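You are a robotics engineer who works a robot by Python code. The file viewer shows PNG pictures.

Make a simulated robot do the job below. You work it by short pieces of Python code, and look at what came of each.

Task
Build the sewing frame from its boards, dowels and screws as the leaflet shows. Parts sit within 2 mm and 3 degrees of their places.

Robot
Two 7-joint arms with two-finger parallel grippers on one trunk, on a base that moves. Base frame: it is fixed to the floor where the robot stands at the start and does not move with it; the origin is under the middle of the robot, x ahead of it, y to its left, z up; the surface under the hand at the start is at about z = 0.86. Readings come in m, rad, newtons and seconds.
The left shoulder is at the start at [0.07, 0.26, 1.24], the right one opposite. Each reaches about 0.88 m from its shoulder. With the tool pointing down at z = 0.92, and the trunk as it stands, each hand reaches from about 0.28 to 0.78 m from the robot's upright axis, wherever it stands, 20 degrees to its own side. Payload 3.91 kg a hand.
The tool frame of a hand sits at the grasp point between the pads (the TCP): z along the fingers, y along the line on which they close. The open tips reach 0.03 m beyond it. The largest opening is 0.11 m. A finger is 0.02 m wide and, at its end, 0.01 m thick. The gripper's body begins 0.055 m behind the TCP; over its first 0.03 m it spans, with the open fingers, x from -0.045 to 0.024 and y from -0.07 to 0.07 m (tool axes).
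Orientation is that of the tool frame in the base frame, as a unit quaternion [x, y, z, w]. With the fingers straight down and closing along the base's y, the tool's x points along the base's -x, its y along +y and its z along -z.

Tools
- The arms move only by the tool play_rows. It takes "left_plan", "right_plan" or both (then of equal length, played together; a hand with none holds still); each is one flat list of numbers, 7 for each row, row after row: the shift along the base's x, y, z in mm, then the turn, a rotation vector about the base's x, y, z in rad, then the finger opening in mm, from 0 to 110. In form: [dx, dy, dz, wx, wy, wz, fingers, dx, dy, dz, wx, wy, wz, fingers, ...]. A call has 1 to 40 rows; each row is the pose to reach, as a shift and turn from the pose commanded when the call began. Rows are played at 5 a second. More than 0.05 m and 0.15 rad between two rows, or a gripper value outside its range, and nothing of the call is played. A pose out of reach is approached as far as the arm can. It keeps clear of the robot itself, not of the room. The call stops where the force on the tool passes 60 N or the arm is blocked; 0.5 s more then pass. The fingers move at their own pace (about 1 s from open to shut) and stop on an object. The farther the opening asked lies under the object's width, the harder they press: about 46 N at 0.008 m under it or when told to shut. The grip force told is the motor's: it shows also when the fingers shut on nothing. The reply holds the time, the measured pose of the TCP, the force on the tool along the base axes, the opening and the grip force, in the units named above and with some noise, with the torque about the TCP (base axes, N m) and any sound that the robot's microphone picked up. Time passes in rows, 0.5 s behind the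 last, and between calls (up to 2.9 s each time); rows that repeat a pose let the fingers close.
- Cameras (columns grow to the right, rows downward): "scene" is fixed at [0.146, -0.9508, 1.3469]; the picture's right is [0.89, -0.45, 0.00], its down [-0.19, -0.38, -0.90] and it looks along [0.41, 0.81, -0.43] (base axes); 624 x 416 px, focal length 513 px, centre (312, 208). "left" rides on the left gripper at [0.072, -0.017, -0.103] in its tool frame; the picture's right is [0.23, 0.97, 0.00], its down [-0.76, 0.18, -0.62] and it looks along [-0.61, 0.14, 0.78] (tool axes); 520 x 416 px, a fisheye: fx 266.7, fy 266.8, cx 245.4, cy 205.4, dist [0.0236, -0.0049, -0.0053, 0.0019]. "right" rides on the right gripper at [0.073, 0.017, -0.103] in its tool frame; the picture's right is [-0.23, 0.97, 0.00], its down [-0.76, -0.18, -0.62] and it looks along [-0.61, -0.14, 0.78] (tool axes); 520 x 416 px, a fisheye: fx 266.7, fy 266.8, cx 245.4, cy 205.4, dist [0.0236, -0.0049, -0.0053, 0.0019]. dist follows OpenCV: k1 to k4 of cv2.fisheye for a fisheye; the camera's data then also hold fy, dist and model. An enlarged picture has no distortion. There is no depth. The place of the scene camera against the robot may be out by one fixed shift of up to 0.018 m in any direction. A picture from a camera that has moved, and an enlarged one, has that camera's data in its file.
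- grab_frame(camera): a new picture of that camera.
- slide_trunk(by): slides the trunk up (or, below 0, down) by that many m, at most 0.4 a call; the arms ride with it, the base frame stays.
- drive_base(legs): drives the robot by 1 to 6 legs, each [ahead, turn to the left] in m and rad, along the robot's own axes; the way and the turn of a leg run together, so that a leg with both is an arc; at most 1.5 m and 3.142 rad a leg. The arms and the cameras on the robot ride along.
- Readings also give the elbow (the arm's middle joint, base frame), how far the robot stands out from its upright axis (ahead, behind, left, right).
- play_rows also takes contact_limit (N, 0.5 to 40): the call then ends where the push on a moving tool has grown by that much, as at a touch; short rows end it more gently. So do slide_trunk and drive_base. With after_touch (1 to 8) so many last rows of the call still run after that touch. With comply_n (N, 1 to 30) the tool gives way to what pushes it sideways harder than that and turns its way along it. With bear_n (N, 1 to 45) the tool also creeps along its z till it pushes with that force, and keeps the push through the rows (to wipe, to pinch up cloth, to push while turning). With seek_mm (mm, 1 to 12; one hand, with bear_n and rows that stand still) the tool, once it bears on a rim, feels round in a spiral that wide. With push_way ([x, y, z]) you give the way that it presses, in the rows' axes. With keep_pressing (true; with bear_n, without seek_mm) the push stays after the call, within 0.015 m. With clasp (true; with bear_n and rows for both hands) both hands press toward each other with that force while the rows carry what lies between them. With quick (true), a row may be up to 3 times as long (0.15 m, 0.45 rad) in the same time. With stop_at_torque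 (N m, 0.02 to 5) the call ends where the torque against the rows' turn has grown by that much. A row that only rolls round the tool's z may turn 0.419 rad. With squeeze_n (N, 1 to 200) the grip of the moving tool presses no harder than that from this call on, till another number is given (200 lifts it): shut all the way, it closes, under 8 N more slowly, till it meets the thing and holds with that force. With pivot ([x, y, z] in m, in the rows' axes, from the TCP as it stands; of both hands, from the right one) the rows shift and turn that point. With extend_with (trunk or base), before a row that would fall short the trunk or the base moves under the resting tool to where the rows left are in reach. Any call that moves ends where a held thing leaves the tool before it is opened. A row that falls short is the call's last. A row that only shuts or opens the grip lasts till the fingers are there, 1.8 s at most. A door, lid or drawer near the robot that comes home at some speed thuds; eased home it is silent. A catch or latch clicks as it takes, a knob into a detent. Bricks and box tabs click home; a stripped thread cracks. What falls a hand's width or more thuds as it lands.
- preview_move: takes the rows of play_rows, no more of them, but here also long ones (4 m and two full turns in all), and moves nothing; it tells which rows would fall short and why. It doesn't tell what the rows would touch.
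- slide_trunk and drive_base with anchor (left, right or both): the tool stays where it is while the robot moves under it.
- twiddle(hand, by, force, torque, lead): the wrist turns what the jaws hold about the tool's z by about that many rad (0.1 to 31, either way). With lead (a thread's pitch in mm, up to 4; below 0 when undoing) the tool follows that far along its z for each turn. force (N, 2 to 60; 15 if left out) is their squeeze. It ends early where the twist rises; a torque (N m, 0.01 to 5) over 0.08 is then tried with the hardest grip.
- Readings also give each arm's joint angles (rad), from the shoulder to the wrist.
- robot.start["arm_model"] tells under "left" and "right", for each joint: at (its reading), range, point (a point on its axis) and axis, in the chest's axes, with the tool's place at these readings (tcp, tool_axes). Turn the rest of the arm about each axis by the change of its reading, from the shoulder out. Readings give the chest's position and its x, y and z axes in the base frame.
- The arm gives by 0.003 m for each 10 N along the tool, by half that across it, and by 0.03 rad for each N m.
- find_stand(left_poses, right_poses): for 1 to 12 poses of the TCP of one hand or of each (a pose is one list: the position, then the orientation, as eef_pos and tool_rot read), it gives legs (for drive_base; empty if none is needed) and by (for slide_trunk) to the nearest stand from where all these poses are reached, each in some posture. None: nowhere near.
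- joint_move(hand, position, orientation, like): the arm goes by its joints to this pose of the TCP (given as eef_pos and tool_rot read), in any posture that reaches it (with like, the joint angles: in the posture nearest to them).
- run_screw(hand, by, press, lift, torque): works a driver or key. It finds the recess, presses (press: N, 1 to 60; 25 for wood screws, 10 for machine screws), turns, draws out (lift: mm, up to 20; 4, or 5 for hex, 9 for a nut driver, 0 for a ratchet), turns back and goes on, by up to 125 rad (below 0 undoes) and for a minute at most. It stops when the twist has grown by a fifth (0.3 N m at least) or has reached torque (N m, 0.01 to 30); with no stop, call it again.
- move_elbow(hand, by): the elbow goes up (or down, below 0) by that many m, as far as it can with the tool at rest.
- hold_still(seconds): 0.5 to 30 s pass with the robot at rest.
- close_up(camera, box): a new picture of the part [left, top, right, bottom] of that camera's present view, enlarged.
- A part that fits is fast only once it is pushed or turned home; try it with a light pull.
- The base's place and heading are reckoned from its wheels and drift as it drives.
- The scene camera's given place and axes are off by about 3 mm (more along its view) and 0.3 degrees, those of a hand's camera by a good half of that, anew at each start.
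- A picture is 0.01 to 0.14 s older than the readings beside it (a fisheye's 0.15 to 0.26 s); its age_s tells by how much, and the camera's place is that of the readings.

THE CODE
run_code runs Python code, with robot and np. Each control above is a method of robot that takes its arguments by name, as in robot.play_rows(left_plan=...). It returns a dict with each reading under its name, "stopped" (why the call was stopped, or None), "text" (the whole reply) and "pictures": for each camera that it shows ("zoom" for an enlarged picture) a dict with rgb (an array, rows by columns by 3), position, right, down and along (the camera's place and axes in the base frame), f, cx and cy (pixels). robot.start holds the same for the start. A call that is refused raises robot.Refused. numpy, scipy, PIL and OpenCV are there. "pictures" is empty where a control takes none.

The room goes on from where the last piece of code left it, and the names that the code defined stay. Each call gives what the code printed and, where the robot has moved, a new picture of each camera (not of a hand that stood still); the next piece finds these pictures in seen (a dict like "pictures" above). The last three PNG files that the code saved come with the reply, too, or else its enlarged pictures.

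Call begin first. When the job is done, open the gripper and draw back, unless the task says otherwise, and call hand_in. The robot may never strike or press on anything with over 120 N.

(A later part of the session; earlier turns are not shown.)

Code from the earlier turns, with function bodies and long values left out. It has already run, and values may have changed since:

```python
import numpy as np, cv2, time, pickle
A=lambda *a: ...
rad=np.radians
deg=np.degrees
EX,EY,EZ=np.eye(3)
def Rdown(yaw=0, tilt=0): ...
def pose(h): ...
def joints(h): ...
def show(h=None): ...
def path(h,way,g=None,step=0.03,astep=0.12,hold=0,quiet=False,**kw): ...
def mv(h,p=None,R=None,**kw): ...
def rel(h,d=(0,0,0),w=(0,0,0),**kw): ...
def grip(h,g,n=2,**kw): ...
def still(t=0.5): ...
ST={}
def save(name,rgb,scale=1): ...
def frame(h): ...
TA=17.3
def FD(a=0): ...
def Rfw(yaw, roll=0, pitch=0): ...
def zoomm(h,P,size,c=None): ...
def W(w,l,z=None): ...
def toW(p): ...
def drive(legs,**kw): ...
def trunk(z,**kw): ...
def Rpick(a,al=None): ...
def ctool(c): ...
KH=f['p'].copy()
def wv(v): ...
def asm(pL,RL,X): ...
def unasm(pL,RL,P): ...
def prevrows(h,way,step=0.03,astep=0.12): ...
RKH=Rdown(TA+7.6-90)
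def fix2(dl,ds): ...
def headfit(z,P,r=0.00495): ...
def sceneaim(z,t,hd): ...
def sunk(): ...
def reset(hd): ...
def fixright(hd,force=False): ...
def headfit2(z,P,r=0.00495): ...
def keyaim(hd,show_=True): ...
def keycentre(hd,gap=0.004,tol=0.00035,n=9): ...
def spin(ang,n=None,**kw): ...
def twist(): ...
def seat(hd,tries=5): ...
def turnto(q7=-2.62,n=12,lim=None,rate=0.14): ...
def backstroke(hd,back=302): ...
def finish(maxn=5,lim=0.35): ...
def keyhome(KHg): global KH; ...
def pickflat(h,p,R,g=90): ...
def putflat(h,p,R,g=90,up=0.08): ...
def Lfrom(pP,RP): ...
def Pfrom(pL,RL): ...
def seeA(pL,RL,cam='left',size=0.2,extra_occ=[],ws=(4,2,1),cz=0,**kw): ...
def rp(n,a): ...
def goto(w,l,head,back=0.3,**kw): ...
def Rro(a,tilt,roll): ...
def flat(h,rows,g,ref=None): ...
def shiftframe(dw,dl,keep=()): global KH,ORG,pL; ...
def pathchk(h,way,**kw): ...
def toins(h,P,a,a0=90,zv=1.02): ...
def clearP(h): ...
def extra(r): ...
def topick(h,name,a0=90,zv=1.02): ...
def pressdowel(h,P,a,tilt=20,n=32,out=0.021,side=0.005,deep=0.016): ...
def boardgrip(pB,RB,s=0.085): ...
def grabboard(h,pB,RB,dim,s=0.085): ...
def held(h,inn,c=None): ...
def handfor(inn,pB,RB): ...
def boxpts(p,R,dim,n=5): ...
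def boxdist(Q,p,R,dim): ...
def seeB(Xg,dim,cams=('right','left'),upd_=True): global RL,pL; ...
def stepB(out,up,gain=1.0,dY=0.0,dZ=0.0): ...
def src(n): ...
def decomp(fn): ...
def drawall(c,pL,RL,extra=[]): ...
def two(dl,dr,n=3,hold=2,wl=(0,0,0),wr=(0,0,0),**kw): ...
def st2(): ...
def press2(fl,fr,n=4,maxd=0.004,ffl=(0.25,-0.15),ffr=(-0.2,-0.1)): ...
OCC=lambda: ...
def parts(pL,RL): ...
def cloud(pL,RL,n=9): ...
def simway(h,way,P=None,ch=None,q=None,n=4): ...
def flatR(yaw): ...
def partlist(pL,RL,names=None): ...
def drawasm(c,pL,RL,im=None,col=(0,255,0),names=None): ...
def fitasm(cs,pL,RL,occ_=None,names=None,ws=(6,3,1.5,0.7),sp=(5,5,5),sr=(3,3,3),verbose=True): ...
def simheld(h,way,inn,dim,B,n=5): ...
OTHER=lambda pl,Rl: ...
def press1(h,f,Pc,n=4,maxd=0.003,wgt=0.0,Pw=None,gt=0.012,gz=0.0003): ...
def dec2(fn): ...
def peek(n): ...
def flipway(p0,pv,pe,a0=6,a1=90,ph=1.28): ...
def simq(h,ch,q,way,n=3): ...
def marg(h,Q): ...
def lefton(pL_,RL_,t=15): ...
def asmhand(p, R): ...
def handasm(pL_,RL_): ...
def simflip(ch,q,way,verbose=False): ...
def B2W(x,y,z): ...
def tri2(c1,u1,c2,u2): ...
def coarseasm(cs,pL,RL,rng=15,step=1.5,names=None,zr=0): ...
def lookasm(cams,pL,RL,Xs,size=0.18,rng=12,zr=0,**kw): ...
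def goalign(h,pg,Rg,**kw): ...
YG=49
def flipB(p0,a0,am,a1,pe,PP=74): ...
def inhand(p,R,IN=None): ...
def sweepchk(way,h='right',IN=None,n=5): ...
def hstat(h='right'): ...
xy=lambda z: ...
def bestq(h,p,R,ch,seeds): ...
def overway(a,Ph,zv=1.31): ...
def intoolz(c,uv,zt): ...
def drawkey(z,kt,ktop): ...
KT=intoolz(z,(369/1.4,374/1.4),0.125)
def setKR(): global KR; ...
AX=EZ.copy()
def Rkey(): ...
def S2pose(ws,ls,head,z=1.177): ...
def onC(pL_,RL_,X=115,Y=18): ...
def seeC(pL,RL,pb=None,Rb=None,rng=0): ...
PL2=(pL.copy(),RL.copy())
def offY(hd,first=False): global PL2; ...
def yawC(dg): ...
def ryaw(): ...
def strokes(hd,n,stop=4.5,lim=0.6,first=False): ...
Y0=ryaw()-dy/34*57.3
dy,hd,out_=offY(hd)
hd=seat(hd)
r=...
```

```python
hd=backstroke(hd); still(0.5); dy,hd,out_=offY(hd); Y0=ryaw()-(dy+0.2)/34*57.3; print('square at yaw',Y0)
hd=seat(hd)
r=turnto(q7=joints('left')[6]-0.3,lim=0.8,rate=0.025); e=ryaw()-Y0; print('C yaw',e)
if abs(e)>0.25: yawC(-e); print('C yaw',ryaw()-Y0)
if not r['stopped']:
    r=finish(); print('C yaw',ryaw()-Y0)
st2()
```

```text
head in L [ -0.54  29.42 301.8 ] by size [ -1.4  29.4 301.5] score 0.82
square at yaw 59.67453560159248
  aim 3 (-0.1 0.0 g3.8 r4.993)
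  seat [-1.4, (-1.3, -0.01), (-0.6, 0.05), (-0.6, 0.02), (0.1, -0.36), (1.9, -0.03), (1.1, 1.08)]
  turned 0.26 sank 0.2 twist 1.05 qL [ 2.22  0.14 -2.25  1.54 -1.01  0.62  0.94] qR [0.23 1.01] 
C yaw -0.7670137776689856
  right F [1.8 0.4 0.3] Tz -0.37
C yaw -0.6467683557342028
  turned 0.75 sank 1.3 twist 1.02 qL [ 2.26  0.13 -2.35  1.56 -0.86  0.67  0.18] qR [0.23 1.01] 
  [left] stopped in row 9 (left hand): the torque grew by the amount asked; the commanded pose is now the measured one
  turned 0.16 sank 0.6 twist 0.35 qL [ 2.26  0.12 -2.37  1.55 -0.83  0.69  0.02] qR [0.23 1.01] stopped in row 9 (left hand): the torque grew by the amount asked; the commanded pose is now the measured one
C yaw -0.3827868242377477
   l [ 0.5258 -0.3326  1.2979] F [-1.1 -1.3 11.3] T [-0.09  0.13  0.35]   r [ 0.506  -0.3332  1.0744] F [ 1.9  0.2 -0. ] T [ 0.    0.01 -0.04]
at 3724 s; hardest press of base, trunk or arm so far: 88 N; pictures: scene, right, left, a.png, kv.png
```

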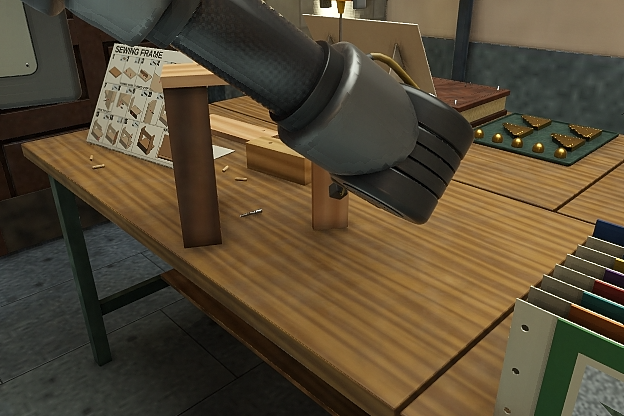

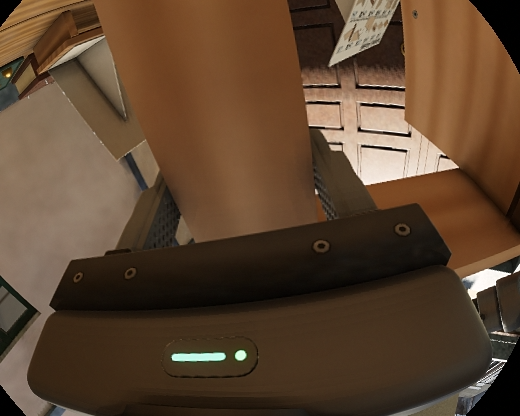

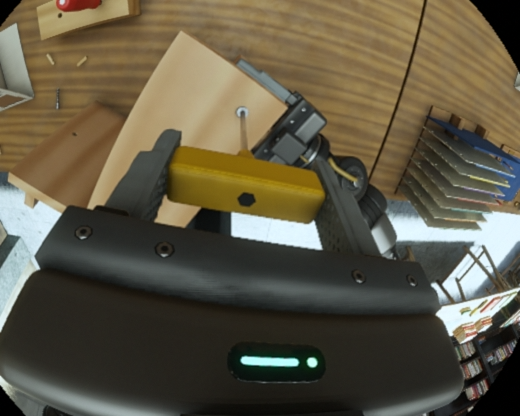

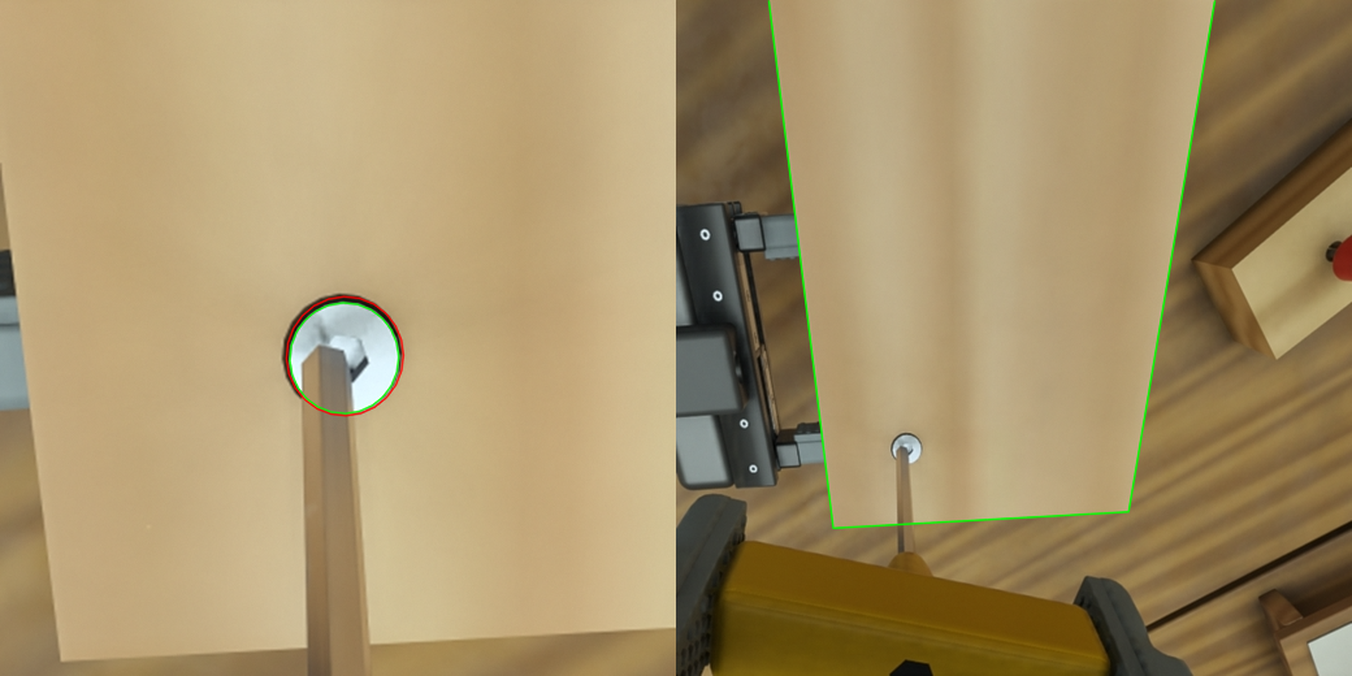

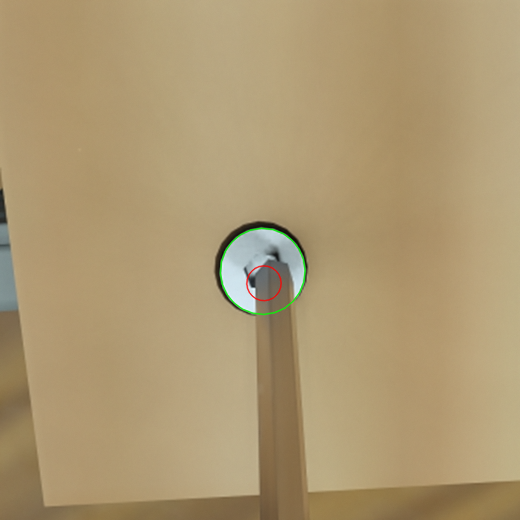

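```python
def tighttest(lim=1.28,n=12):
    log=[]
    for i in range(n):
        spin(-0.018,2,bear_n=12); still(0.5); t=twist(); log.append(round(t,2))
        if t>lim: break
    print('twist',log); return t>lim
ok=tighttest()
spin(rad(2.5),1); rel('left',AX*0.014,step=0.004); spin(2.5-joints('left')[6]); still(0.6)
dy,hd,out_=offY(hd); st2()
```

```text
twist [0.72, 1.06, 1.38]
  head in L [  0.23  28.87 301.8 ] by size [ -0.6  28.8 301.5] score 0.80
   l [ 0.5221 -0.3339  1.306 ] F [ 0.1  0.1 -1. ] T [-0.05 -0.02  0.01]   r [ 0.5064 -0.3307  1.0744] F [-0.8  0.1  0.8] T [-0.05  0.06 -0.05]
at 3736 s; hardest press of base, trunk or arm so far: 88 N; pictures: scene, right, left, a.png
```

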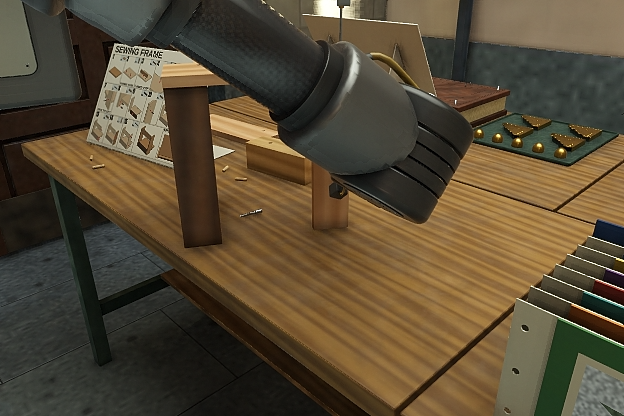

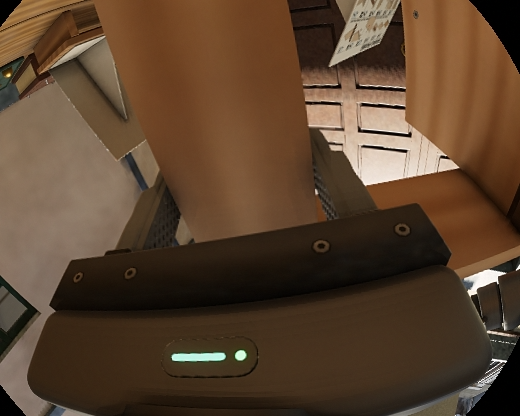

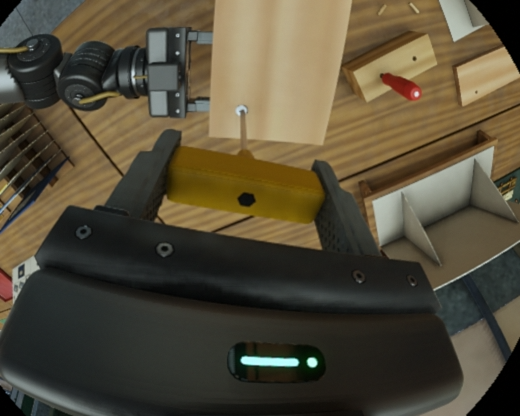

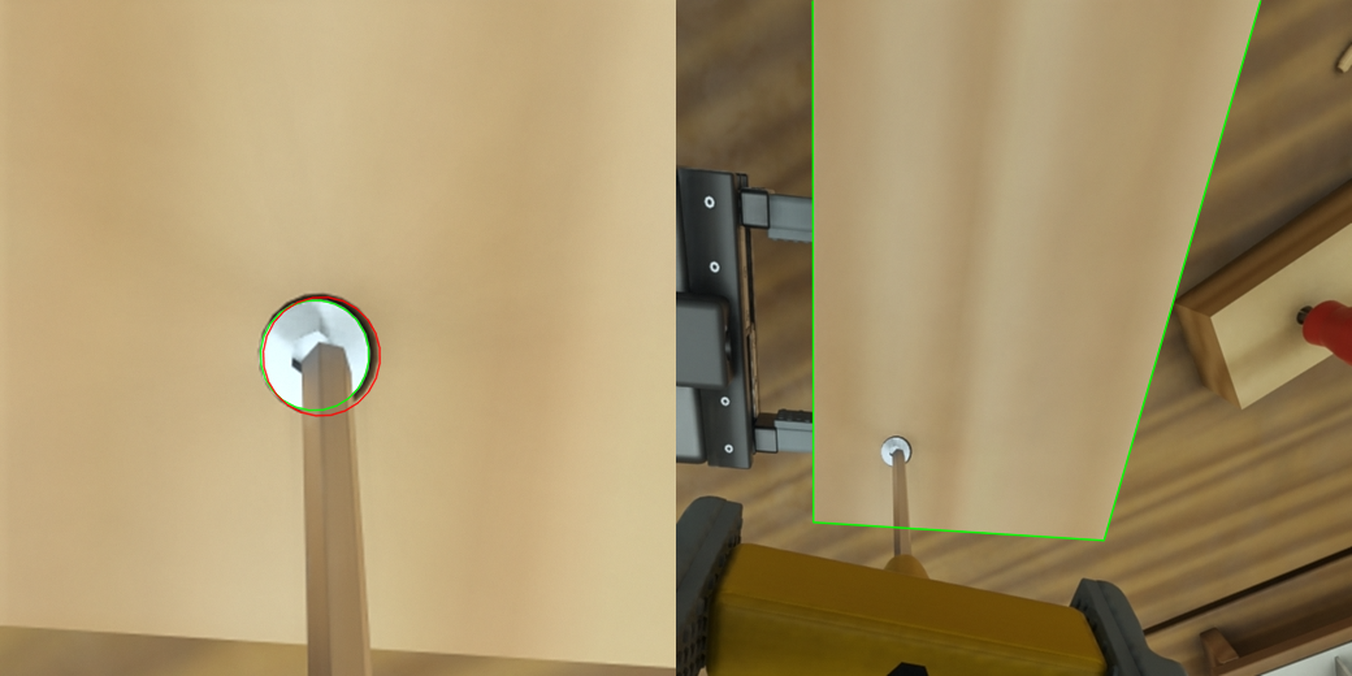

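```python
y0=ryaw(); yawC(1.2); print(ryaw()-y0); dy,hd,out_=offY(hd)
yawC(-0.6); print(ryaw()-y0); dy,hd,out_=offY(hd)
```

```text
right F [-0.6 -0.2  1.4] Tz -0.55
0.0361335367732778
  head in L [  0.16  28.9  301.8 ] by size [ -0.4  28.9 301.6] score 0.81
  right F [ 0.6 -0.8  1.4] Tz -0.28
0.03884847494199306
  head in L [  0.2   28.85 301.8 ] by size [ -0.5  28.8 301.6] score 0.81
at 3739 s; hardest press of base, trunk or arm so far: 88 N; pictures: scene, a.png
```

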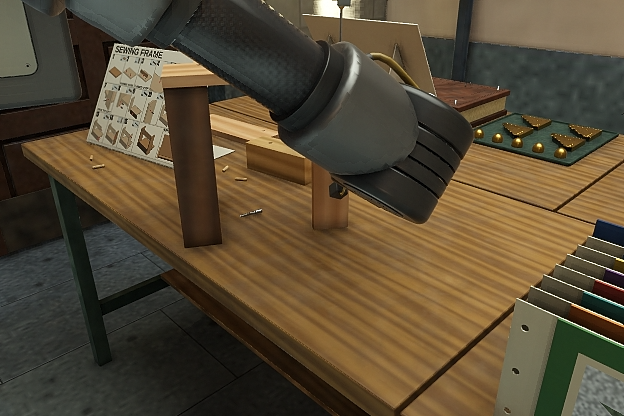

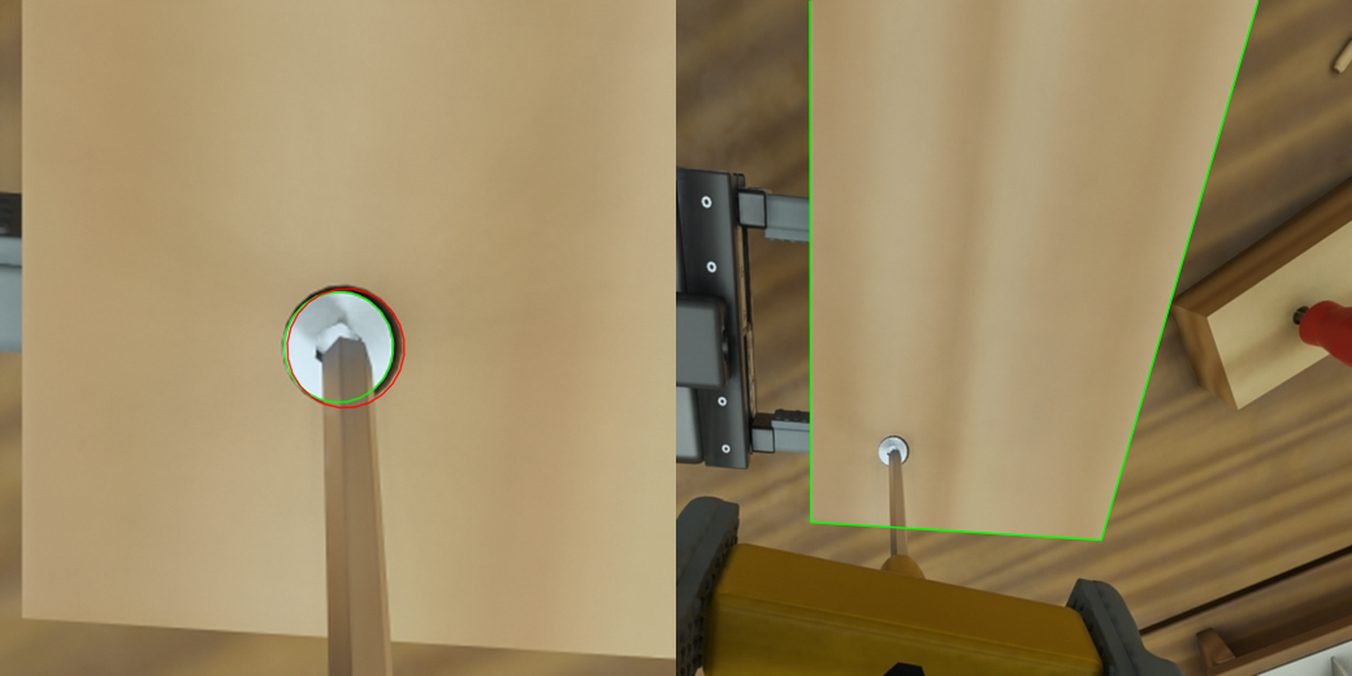

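```python
pL,RL=PL2
grip('right',96,3,quiet=True); p,R=pose('right'); r=mv('right',p-R[:,2]*0.085,R,step=0.01,contact_limit=5)
p,R=pose('left')
way=[(p+EZ*0.05,R),(W(0.60,-0.12,1.36),Rdown(TA-60)),(KH+EZ*0.16-RKH@KT,RKH),(KH+EZ*0.04-RKH@KT,RKH)]
t=prevrows('left',way+[(KH-EZ*0.06-RKH@KT,RKH)]); print(t); simway('left',way+[(KH-EZ*0.06-RKH@KT,RKH)],cloud(pL,RL))
```

```text
every row is in reach
   [ 0.522 -0.334  1.356] q [ 2.23  0.1  -2.11  1.36 -1.32  0.71  2.31] err 0.000 clear 0.23
   [ 0.6  -0.12  1.36] q [ 2.32  0.44 -2.44  1.34 -1.26  0.75  1.51] err 0.000 clear 0.257
   [0.631 0.007 1.214] q [ 2.09  0.67 -2.54  1.28 -1.08  0.55  0.95] err 0.000 clear 0.229
   [0.631 0.007 1.094] q [ 1.84  0.68 -2.5   1.24 -0.9   0.43  1.  ] err 0.000 clear 0.164
   [0.631 0.007 0.994] q [ 1.6   0.63 -2.48  1.07 -0.75  0.4   1.01] err 0.000 clear 0.136
at 3744 s; hardest press of base, trunk or arm so far: 88 N; pictures: scene, right
```

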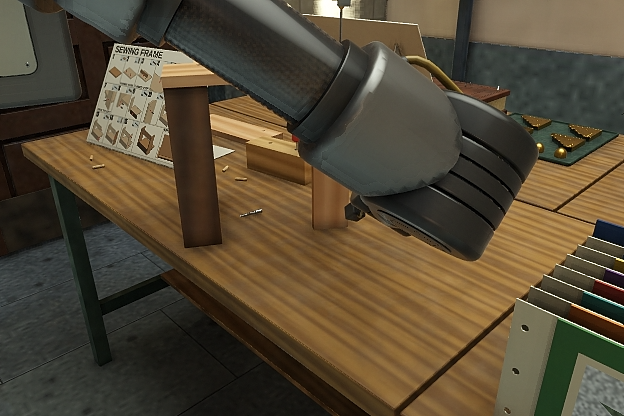

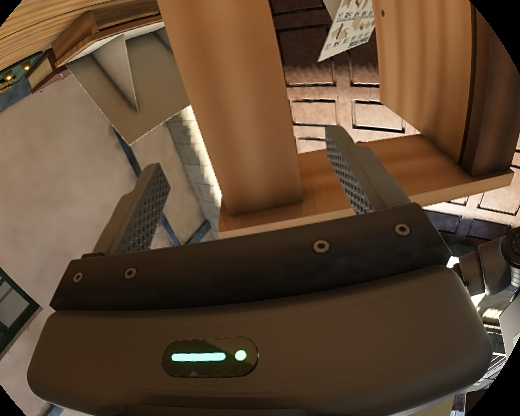

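```python
RKH0=RKH.copy(); RKH=RKH0@KR
path('left',way[:3],hold=1)
try: keyhome(KH)
finally: RKH=RKH0
z=zoomm('left',KH+EZ*0.04,0.07); save('a.png',z['rgb'],1.2); print(toW(KH))
```

```text
hole-tip [  0.3  -0.8 -28.9] 1.0
  hole-tip [  1.4  -0.1 -15.3] 0.88
  hole-tip [ -0.1  -0.3 -14. ] 0.88
  down to 0.9893 True [0.0, -0.25, 0.42]
[0.6287 0.0028 0.93  ]
at 3763 s; hardest press of base, trunk or arm so far: 88 N; pictures: scene, left, kv.png, a.png
```

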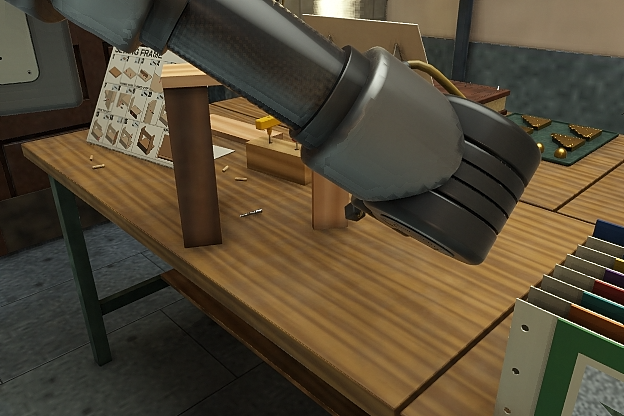

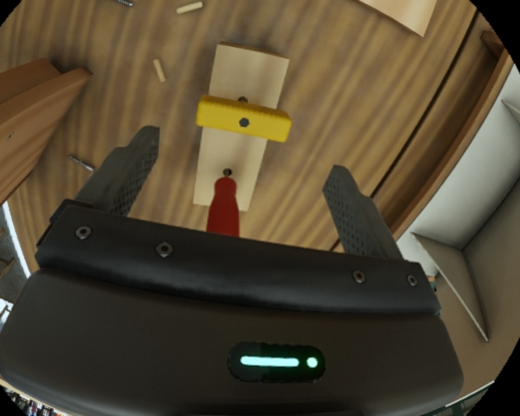

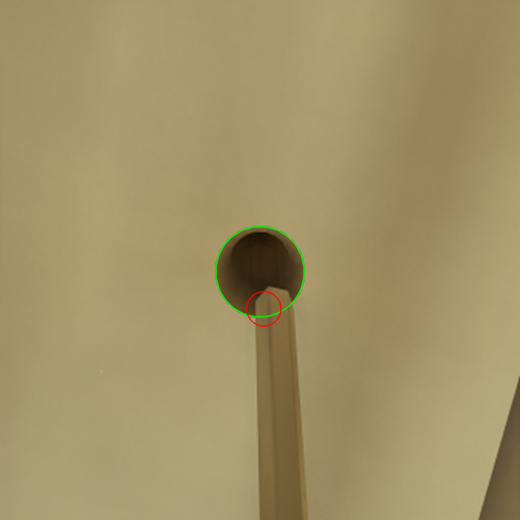

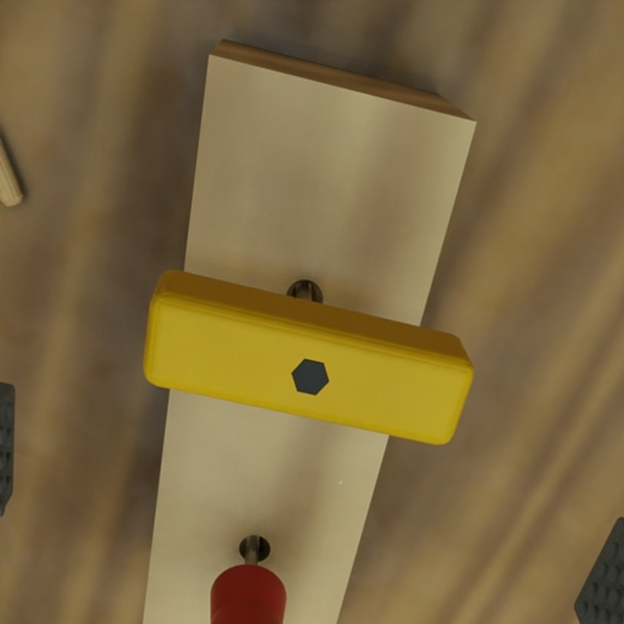

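```python
p,R=pose('left')
way=[(A([p[0],p[1],1.26]),R),(W(0.62,0.06,1.36),Rro(-40,25,90)),(B2W(0.45,0.62,1.37),Rpick(-18,55))]
t=prevrows('left',way); print(t); simway('left',way,cloud(pL,RL))
assert t.startswith('every')
path('left',way,g=50,hold=1)
p,R=pose('right'); pg,Rg=handasm(pL,RL)
way=[(asm(pL,RL,(50,-75,190)),Rfw(60,135,0)),(pg-RL[:,1]*0.115,Rg)]
t=prevrows('right',way); print(t); assert t.startswith('every')
path('right',way,g=50,hold=1)
drive([(0,rad(12.3)),(-0.028,0)],anchor='right'); trunk(1.40,anchor='right'); still(0.6); show()
pn,Rn=lookasm(['right'],pL,RL,[(20,20,100),(120,40,150)],size=0.13,rng=12,zr=3,sr=(0.5,0.5,3))
```

```text
every row is in reach
   [0.627 0.005 1.26 ] q [ 2.06  0.73 -2.19  1.22 -1.44  0.39  0.79] err 0.000 clear 0.172
   [0.62 0.06 1.36] q [ 2.38  1.06 -2.19  1.41 -1.29  0.4  -0.06] err 0.000 clear 0.253
   [0.531 0.183 1.37 ] q [ 2.86  1.79 -2.05  1.88 -1.44 -0.07 -1.51] err 0.000 clear 0.254
every row is in reach
drive  (array([-0.089 , -0.3014]), -2.65, 1.4103)
trunk  1.4028
left p [0.2642 0.4198 1.3602] z [ 0.796  0.18  -0.577] x [0.564 0.124 0.817] F [0.3, 0.2, 0.5] T [0.05, 0.03, -0.01] gap 0.0503 gf 0.3 q [ 2.42  1.76 -1.74  1.89 -1.3  -0.03 -1.48]
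right p [ 0.3773 -0.1913  1.1647] z [ 0.222  0.975 -0.001] x [-0.975  0.222 -0.   ] F [0.4, -0.1, -0.4] T [0.0, -0.01, 0.0] gap 0.0504 gf 0.1 q [ 0.62  0.65 -1.46  2.28  0.3  -0.35  2.19]
  coarse [0.4 6.2 3. ]
  asm shift [ 0.6  2.3 -0.6] turn [-0.06 -0.06  0.37] D:194/195 L:381/383 | L [ 0.421  -0.2317  1.1672] X [ 0.001 -0.    -1.   ] Y [0.506 0.862 0.   ]
at 3777 s; hardest press of base, trunk or arm so far: 88 N; pictures: scene, right, left, a.png
```

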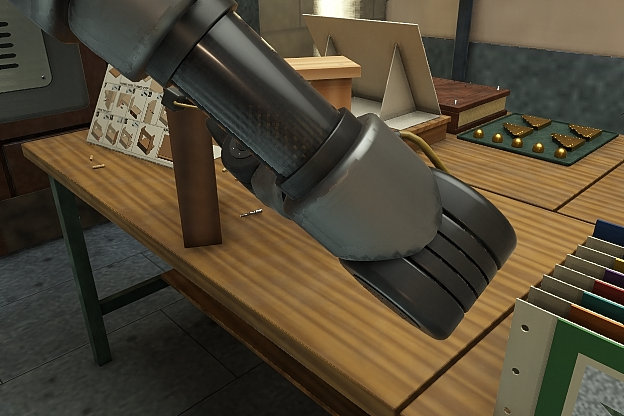

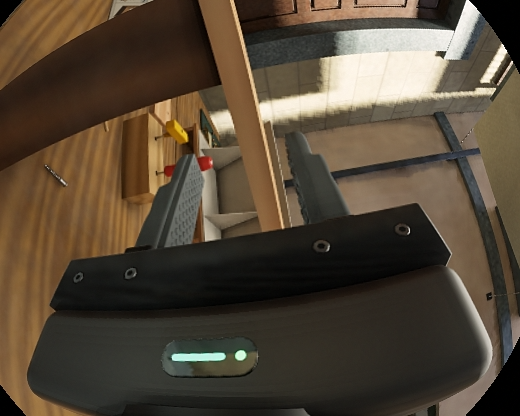

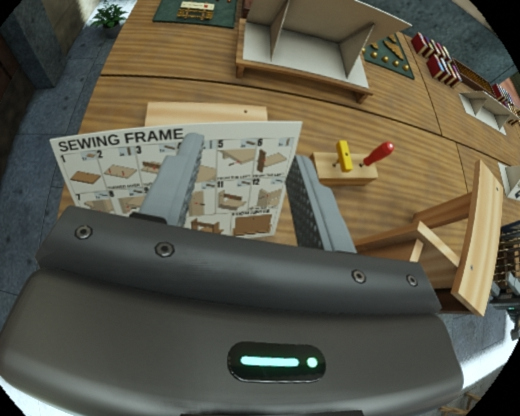

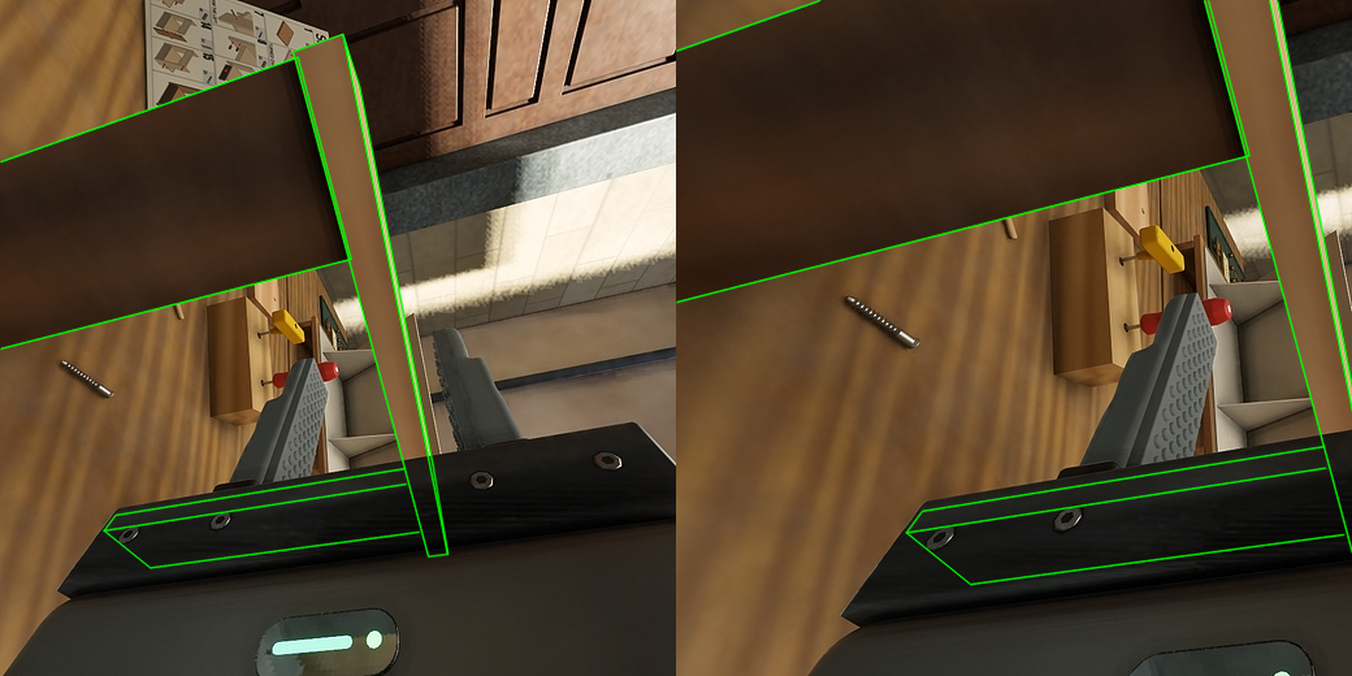

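```python
pL,RL=pn,Rn; pg,Rg=handasm(pL,RL)
goalign('right',pg-Rg[:,2]*0.10,Rg,hold=1); still(0.5)
r=goalign('right',pg,Rg,step=0.006,contact_limit=5,hold=1); print(r['stopped']); still(0.6)
pc,Rc=ctool(frame('right')); print(unasm(pL,RL,pc))
assert abs(unasm(pL,RL,pc)[1]-YG)<3
grip('right',24,2,quiet=True); grip('right',0,3,squeeze_n=200,quiet=True); still(0.6)
assert 0.015<ST['right_finger_gap']<0.02
pc,Rc=ctool(frame('right')); RIN=(Rc.T@(pL-pc),Rc.T@RL)
rel('right',(0,0,0.035),step=0.003,hold=2); hstat()
back=[(xy(1.22),Rfw(97,90,0)),(xy(1.26),Rfw(100,90,12)),(xy(1.28),Rfw(100,90,30)),(xy(1.28),Rfw(100,90,50)),(xy(1.265),Rfw(102,-270,76)),(xy(1.265),Rfw(90,-225,81)),(xy(1.265),Rfw(80,-180,82)),(xy(1.26),Rfw(70,-135,78)),(xy(1.24),Rfw(60,-90,76)),(xy(1.205),Rfw(60,-90,50)),(xy(1.17),Rfw(60,-90,25)),(xy(1.15),Rfw(60,-90,0)),(W(0.40,-0.31,1.11),Rfw(42,-90,0)),(W(0.435,-0.287,1.07),Rfw(25,-90,0))]
sweepchk(back); simway('right',back); print(prevrows('right',back[:5]))
mv('right',*back[0],step=0.01,astep=0.04,hold=2); hstat()
```

```text
None
[  9.2369  47.7341 107.6831]
  gap 0.0176 gf 45.9 F tool [  0.  -19.8   0.3] T tool [ 0.88 -0.01  0.14] q [ 0.78  0.35 -1.41  2.07  0.2  -0.5   2.31]
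red 0.22 arm 0.28 low 0.89
red 0.22 arm 0.28 low 0.91
red 0.24 arm 0.29 low 0.91
red 0.24 arm 0.32 low 0.91
red 0.23 arm 0.34 low 0.94
red 0.21 arm 0.36 low 1.01
red 0.22 arm 0.35 low 1.04
red 0.13 arm 0.23 low 1.06
red 0.07 arm 0.20 low 1.05
red 0.10 arm 0.20 low 1.05
red 0.16 arm 0.19 low 1.07
red 0.17 arm 0.19 low 1.11
red 0.15 arm 0.20 low 1.10
red 0.14 arm 0.21 low 1.06
   [ 0.37 -0.33  1.22] q [ 1.09  0.67 -1.42  1.87 -0.2   0.53  2.68] err 0.000 clear 9
   [ 0.37 -0.33  1.26] q [ 1.31  0.67 -1.43  1.92 -0.4   0.47  2.8 ] err 0.000 clear 9
   [ 0.37 -0.33  1.28] q [ 1.56  0.61 -1.48  1.96 -0.64  0.39  2.92] err 0.000 clear 9
   [ 0.37 -0.33  1.28] q [ 1.63  0.46 -1.34  1.92 -1.1   0.32  2.97] err 0.000 clear 9
   [ 0.37  -0.33   1.265] q [ 1.8   0.2  -1.45  1.79 -1.44  0.31  2.97] err 0.002 clear 9
   [ 0.37  -0.33   1.265] q [ 1.87  0.16 -1.52  1.81 -1.43  0.29  2.45] err 0.000 clear 9
   [ 0.37  -0.33   1.265] q [ 1.9   0.15 -1.57  1.83 -1.39  0.29  1.86] err 0.000 clear 9
   [ 0.37 -0.33  1.26] q [ 1.91  0.19 -1.59  1.9  -1.31  0.23  1.3 ] err 0.000 clear 9
   [ 0.37 -0.33  1.24] q [ 1.9   0.19 -1.65  1.96 -1.24  0.14  0.73] err 0.000 clear 9
   [ 0.37  -0.33   1.205] q [ 1.66  0.44 -1.62  2.22 -0.95 -0.38  0.59] err 0.000 clear 9
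   [ 0.37 -0.33  1.17] q [ 1.15  0.67 -1.51  2.25 -0.33 -0.59 -0.19] err 0.000 clear 9
   [ 0.37 -0.33  1.15] q [ 0.72  0.68 -1.43  2.1   0.23 -0.19 -0.78] err 0.000 clear 9
   [ 0.4  -0.31  1.11] q [ 0.54  0.48 -1.39  1.99  0.52 -0.37 -1.07] err 0.000 clear 9
   [ 0.435 -0.287  1.07 ] q [ 0.42  0.23 -1.34  1.75  0.8  -0.37 -1.3 ] err 0.000 clear 9
every row is in reach
  gap 0.0176 gf 45.7 F tool [ -0.1 -19.7  -0.3] T tool [ 0.8  -0.06  0.12] q [ 1.1   0.67 -1.43  1.88 -0.19  0.51  2.68]
at 3796 s; hardest press of base, trunk or arm so far: 88 N; pictures: scene, right
```

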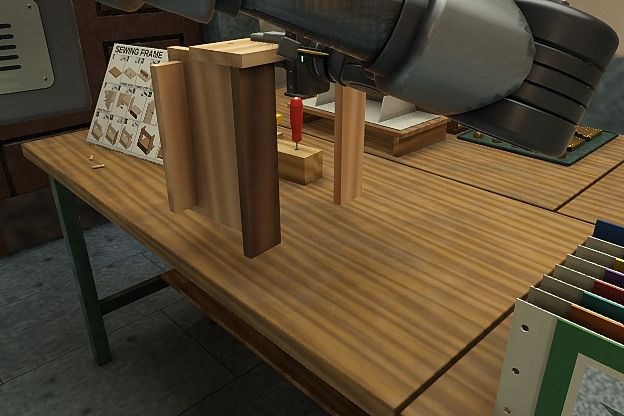

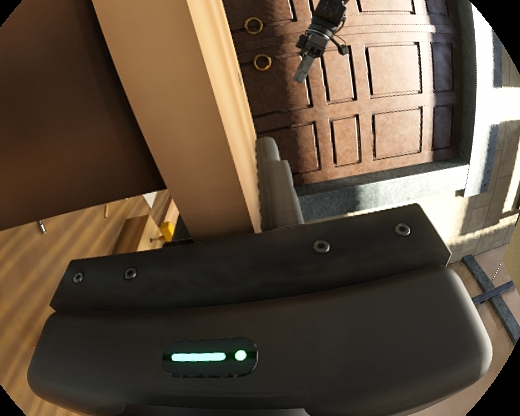

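```python
for k,wp in enumerate(back[1:9]):
    t=prevrows('right',[wp])
    if not t.startswith('every'): print(k,t); break
    mv('right',*wp,step=0.01,astep=0.05,hold=2); hstat(); assert ST['right_finger_gap']<0.0185
```

```text
gap 0.0176 gf 46.2 F tool [  0.4 -19.    3.7] T tool [0.33 0.02 0.12] q [ 1.3   0.67 -1.44  1.92 -0.39  0.48  2.79]
  gap 0.0176 gf 45.5 F tool [  0.2 -16.5   9.6] T tool [-0.44  0.06  0.13] q [ 1.54  0.61 -1.47  1.95 -0.66  0.39  2.91]
  gap 0.0176 gf 45.6 F tool [ -0.2 -12.4  14.6] T tool [-1.23  0.11  0.08] q [ 1.72  0.47 -1.46  1.93 -0.98  0.35  3.02]
  gap 0.0177 gf 46.0 F tool [-0.3 -5.1 18.7] T tool [-2.05  0.14  0.02] q [ 1.87  0.21 -1.51  1.81 -1.36  0.35  3.  ]
  gap 0.0177 gf 45.7 F tool [ 1.7 -2.1 19.3] T tool [-2.21  0.26  0.29] q [ 1.97  0.15 -1.65  1.83 -1.29  0.36  2.48]
  gap 0.0177 gf 45.8 F tool [ 2.8  0.  19.5] T tool [-2.28  0.23  0.29] q [ 2.03  0.14 -1.71  1.85 -1.23  0.37  1.91]
  gap 0.0177 gf 45.7 F tool [ 2.8  2.8 19. ] T tool [-2.38  0.23  0.31] q [ 2.05  0.17 -1.78  1.91 -1.1   0.3   1.33]
  gap 0.0177 gf 46.4 F tool [-0.   4.5 19. ] T tool [-2.46  0.14 -0.04] q [ 2.05  0.17 -1.86  1.98 -1.01  0.19  0.78]
at 3828 s; hardest press of base, trunk or arm so far: 88 N; pictures: scene, right
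```

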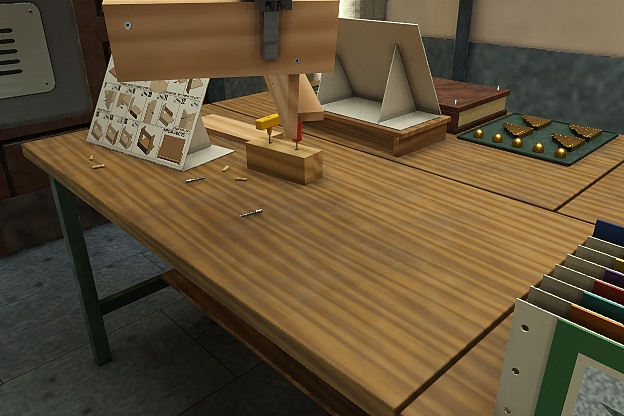

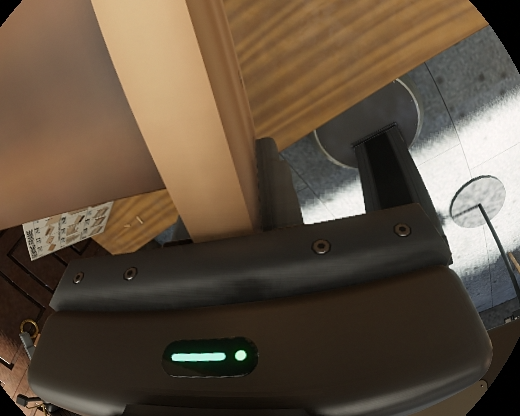

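```python
for k,wp in enumerate(back[9:]):
    t=prevrows('right',[wp])
    if not t.startswith('every'): print(k,t); break
    mv('right',*wp,step=0.01,astep=0.05,hold=2); hstat(); assert ST['right_finger_gap']<0.0185
print(toW(A(ST['right_elbow'])))
```

```text
gap 0.0177 gf 46.1 F tool [ 0.1 12.4 14.8] T tool [-2.3   0.14 -0.09] q [ 1.82  0.4  -1.92  2.21 -0.67 -0.39  0.59]
  gap 0.0177 gf 46.3 F tool [ 0.1 17.6  8.3] T tool [-1.71  0.09 -0.11] q [ 1.39  0.63 -1.9   2.24 -0.02 -0.58 -0.2 ]
  gap 0.0176 gf 46.2 F tool [-0.2 19.6 -0.3] T tool [-0.83 -0.02 -0.17] q [ 0.95  0.66 -1.81  2.08  0.52 -0.19 -0.74]
  gap 0.0176 gf 45.8 F tool [-0.1 19.5  0.2] T tool [-0.83 -0.01 -0.16] q [ 0.77  0.49 -1.76  1.96  0.79 -0.39 -0.97]
  gap 0.0176 gf 45.6 F tool [ 0.3 19.  -0.2] T tool [-0.78 -0.05 -0.14] q [ 0.61  0.24 -1.67  1.7   1.06 -0.45 -1.16]
[ 0.1793 -0.6351  1.1008]
at 3844 s; hardest press of base, trunk or arm so far: 88 N; pictures: scene, right
```

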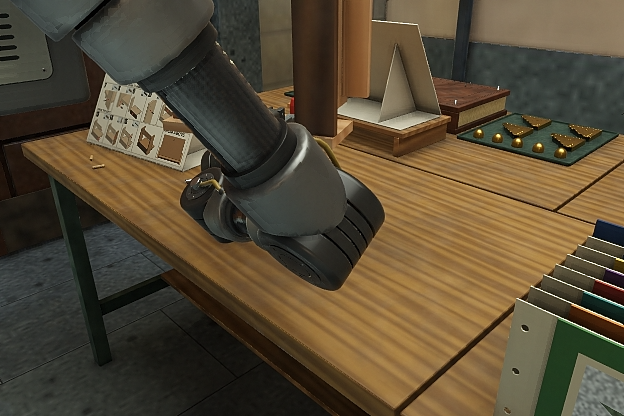

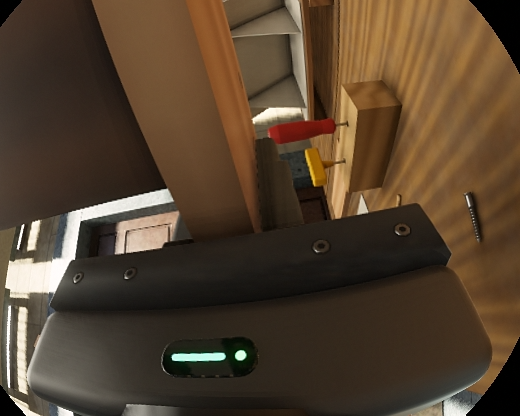

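```python
drive([(0,rad(-19))],contact_limit=20)
wp=(W(0.44,-0.45,1.0),Rfw(4,-90,0)); t=prevrows('right',[wp]); print(t); simway('right',[wp]); assert t.startswith('every')
mv('right',*wp,step=0.01,astep=0.04,hold=2); hstat()
pl,Rl=held('right',RIN); pg,Rg=lefton(pl,Rl,0); print(toW(pg),wv(Rl[:,0]))
way=[(B2W(0.55,0.42,1.39),Rpick(-25,35)),(W(0.47,-0.30,1.39),Rg),(pg+EZ*0.105,Rg)]
t=prevrows('left',way+[(pg,Rg)]); print(t); simway('left',way,cloud(pl,Rl)); assert t.startswith('every')
path('left',way,g=50,hold=1); still(0.6)
pl2,Rl2=lookasm(['left'],pl,Rl,[(300,100,61),(100,60,100)],size=0.13,rng=8,zr=4)
```

```text
drive  (array([-0.0939, -0.3028]), -21.95, 1.4068)
every row is in reach
   [ 0.44 -0.45  1.  ] q [ 0.56  0.12 -1.66  1.33  1.   -0.32 -0.96] err 0.000 clear 9
  gap 0.0176 gf 46.2 F tool [-0.2 19.5 -0.3] T tool [-0.82  0.01 -0.16] q [ 0.56  0.11 -1.66  1.31  1.   -0.31 -0.96]
[ 0.4907 -0.4914  1.2587] [0.0044 0.0029 1.    ]
every row is in reach
   [ 0.573 -0.118  1.39 ] q [ 2.37  1.06 -1.92  1.95 -1.34  0.04 -0.74] err 0.000 clear 0.21
   [ 0.47 -0.3   1.39] q [ 2.33  0.4  -1.99  1.66 -1.44  0.68  0.03] err 0.000 clear 0.173
   [ 0.491 -0.491  1.364] q [ 2.17 -0.2  -2.23  0.87 -1.4   0.94 -0.17] err 0.000 clear 0.141
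  coarse [-4.9  1.  -2.5]
  asm shift [-0.4 -0.7 -0.4] turn [-0.29  0.15  0.35] C:147/369 D:278/490 F:130/149 L:300/466 P:408/556 | L [ 0.4398 -0.3906  0.9958] X [0.007 0.008 1.   ] Y [ 0.997  0.074 -0.008]
at 3861 s; hardest press of base, trunk or arm so far: 88 N; pictures: scene, right, left, a.png
```

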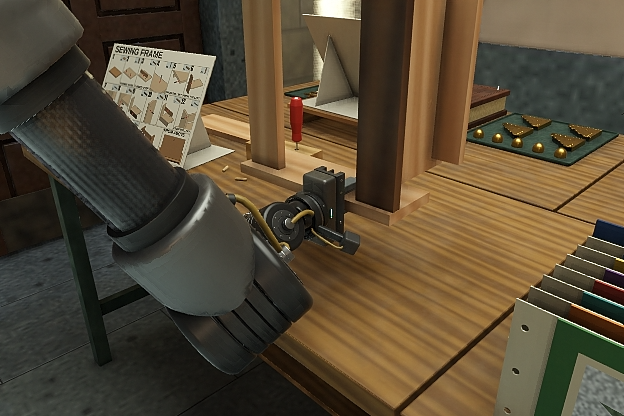

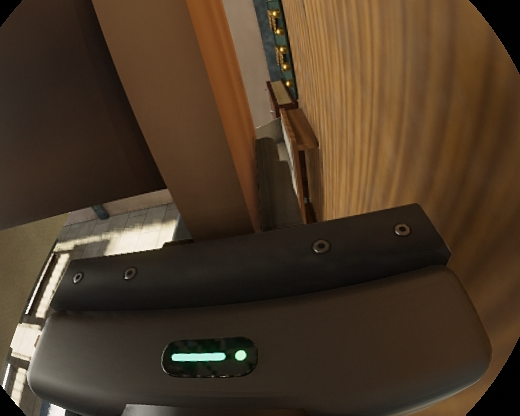

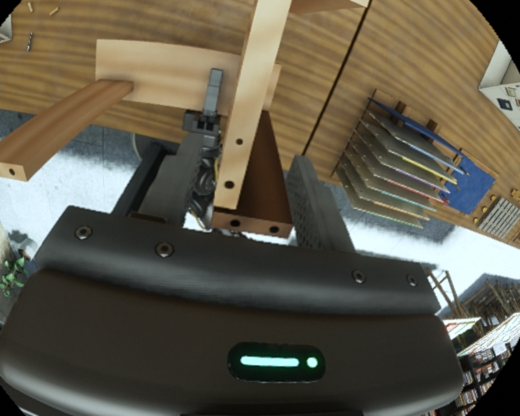

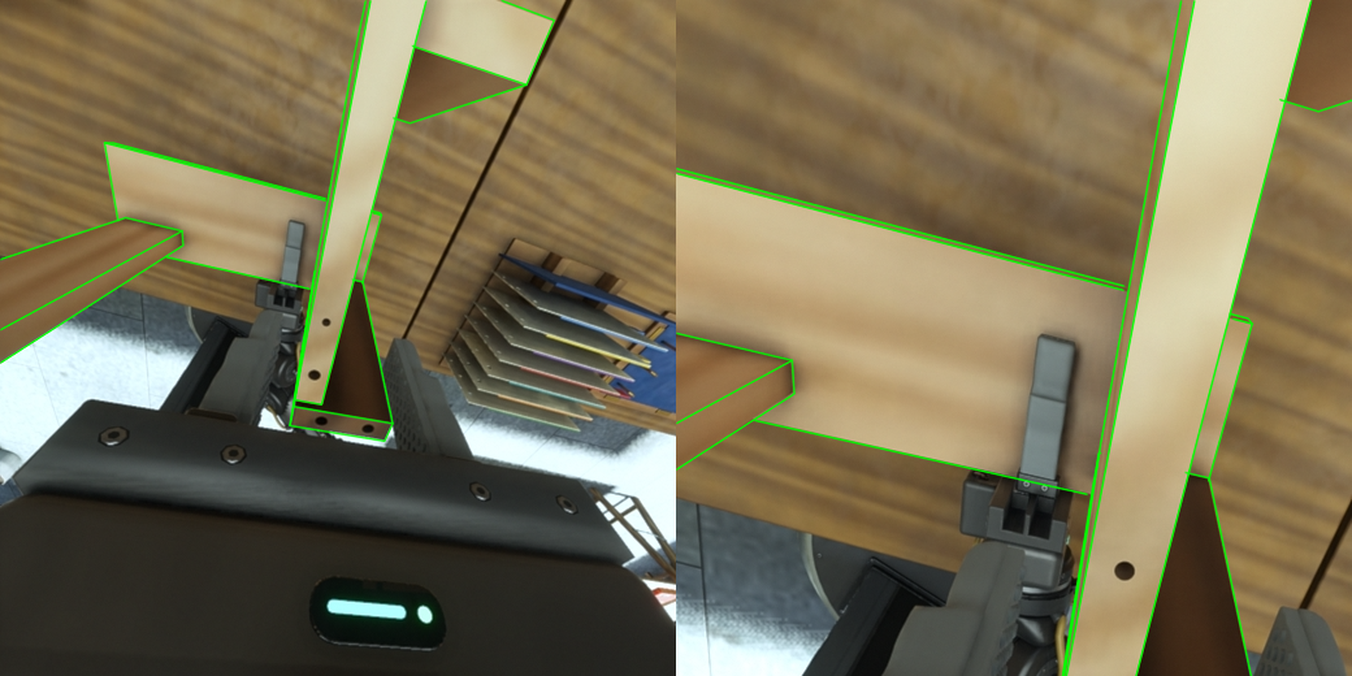

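```python
YP=96
pg,Rg=lefton(pl2,Rl2,0); pg=pg+EZ*0.001
goalign('left',pg+Rl2[:,0]*0.09,Rg,hold=1); still(0.5)
r=goalign('left',pg,Rg,step=0.006,contact_limit=5,hold=1); print(r['stopped']); still(0.6)
pc,Rc=ctool(frame('left')); e=unasm(pl2,Rl2,pc); print(e)
assert abs(e[0]-270)<4
if abs(e[2]-61)>0.8: rel('left',Rl2[:,2]*(61-e[2])*0.001,hold=1,quiet=True)
grip('left',24,2,quiet=True); grip('left',0,3,squeeze_n=200,quiet=True); still(0.6); st2()
assert 0.015<ST['left_finger_gap']<0.02
pc,Rc=ctool(frame('left')); LIN=(Rc.T@(pl2-pc),Rc.T@Rl2)
two((0,0,0.005),(0,0,-0.002),4,3,wl=FD(4)*0.015,wr=FD(94)*0.015); st2()
grip('right',22,3,quiet=True); still(0.5); st2()
grip('right',50,3,quiet=True); still(0.8); st2()
assert ST['left_mean force'][2]<-17
p,R=pose('right'); r=mv('right',p-R[:,2]*0.11,R,step=0.008,contact_limit=5); print(r['stopped'])
```

```text
None
[269.3215  94.7084  61.3614]
   l [ 0.4881 -0.4861  1.2573] F [ 0.2 -0.1  0.7] T [0.13 0.   0.01]   r [ 0.4425 -0.4509  0.9971] F [ -0.4   0.1 -20.2] T [-0.28  0.76  0.03]
   l [ 0.4888 -0.4874  1.2571] F [ -2.3   0.4 -13.3] T [-0.26  0.18  0.07]   r [ 0.4396 -0.4499  0.9975] F [ 2.2 -0.5 -6.8] T [-0.32  0.62  0.02]
   l [ 0.4886 -0.4882  1.257 ] F [  0.6  -0.4 -17.9] T [-0.96 -0.07 -0.02]   r [ 0.4394 -0.4503  0.9975] F [-0.8  1.1 -1.9] T [-0.01 -0.06 -0.01]
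   l [ 0.4884 -0.488   1.2566] F [  0.2  -0.2 -19.5] T [-0.88 -0.1  -0.02]   r [ 0.4391 -0.4494  0.9972] F [-0.1 -0.1  0.3] T [-0.03 -0.01 -0.02]
None
at 3882 s; hardest press of base, trunk or arm so far: 88 N; pictures: scene, right, left
```

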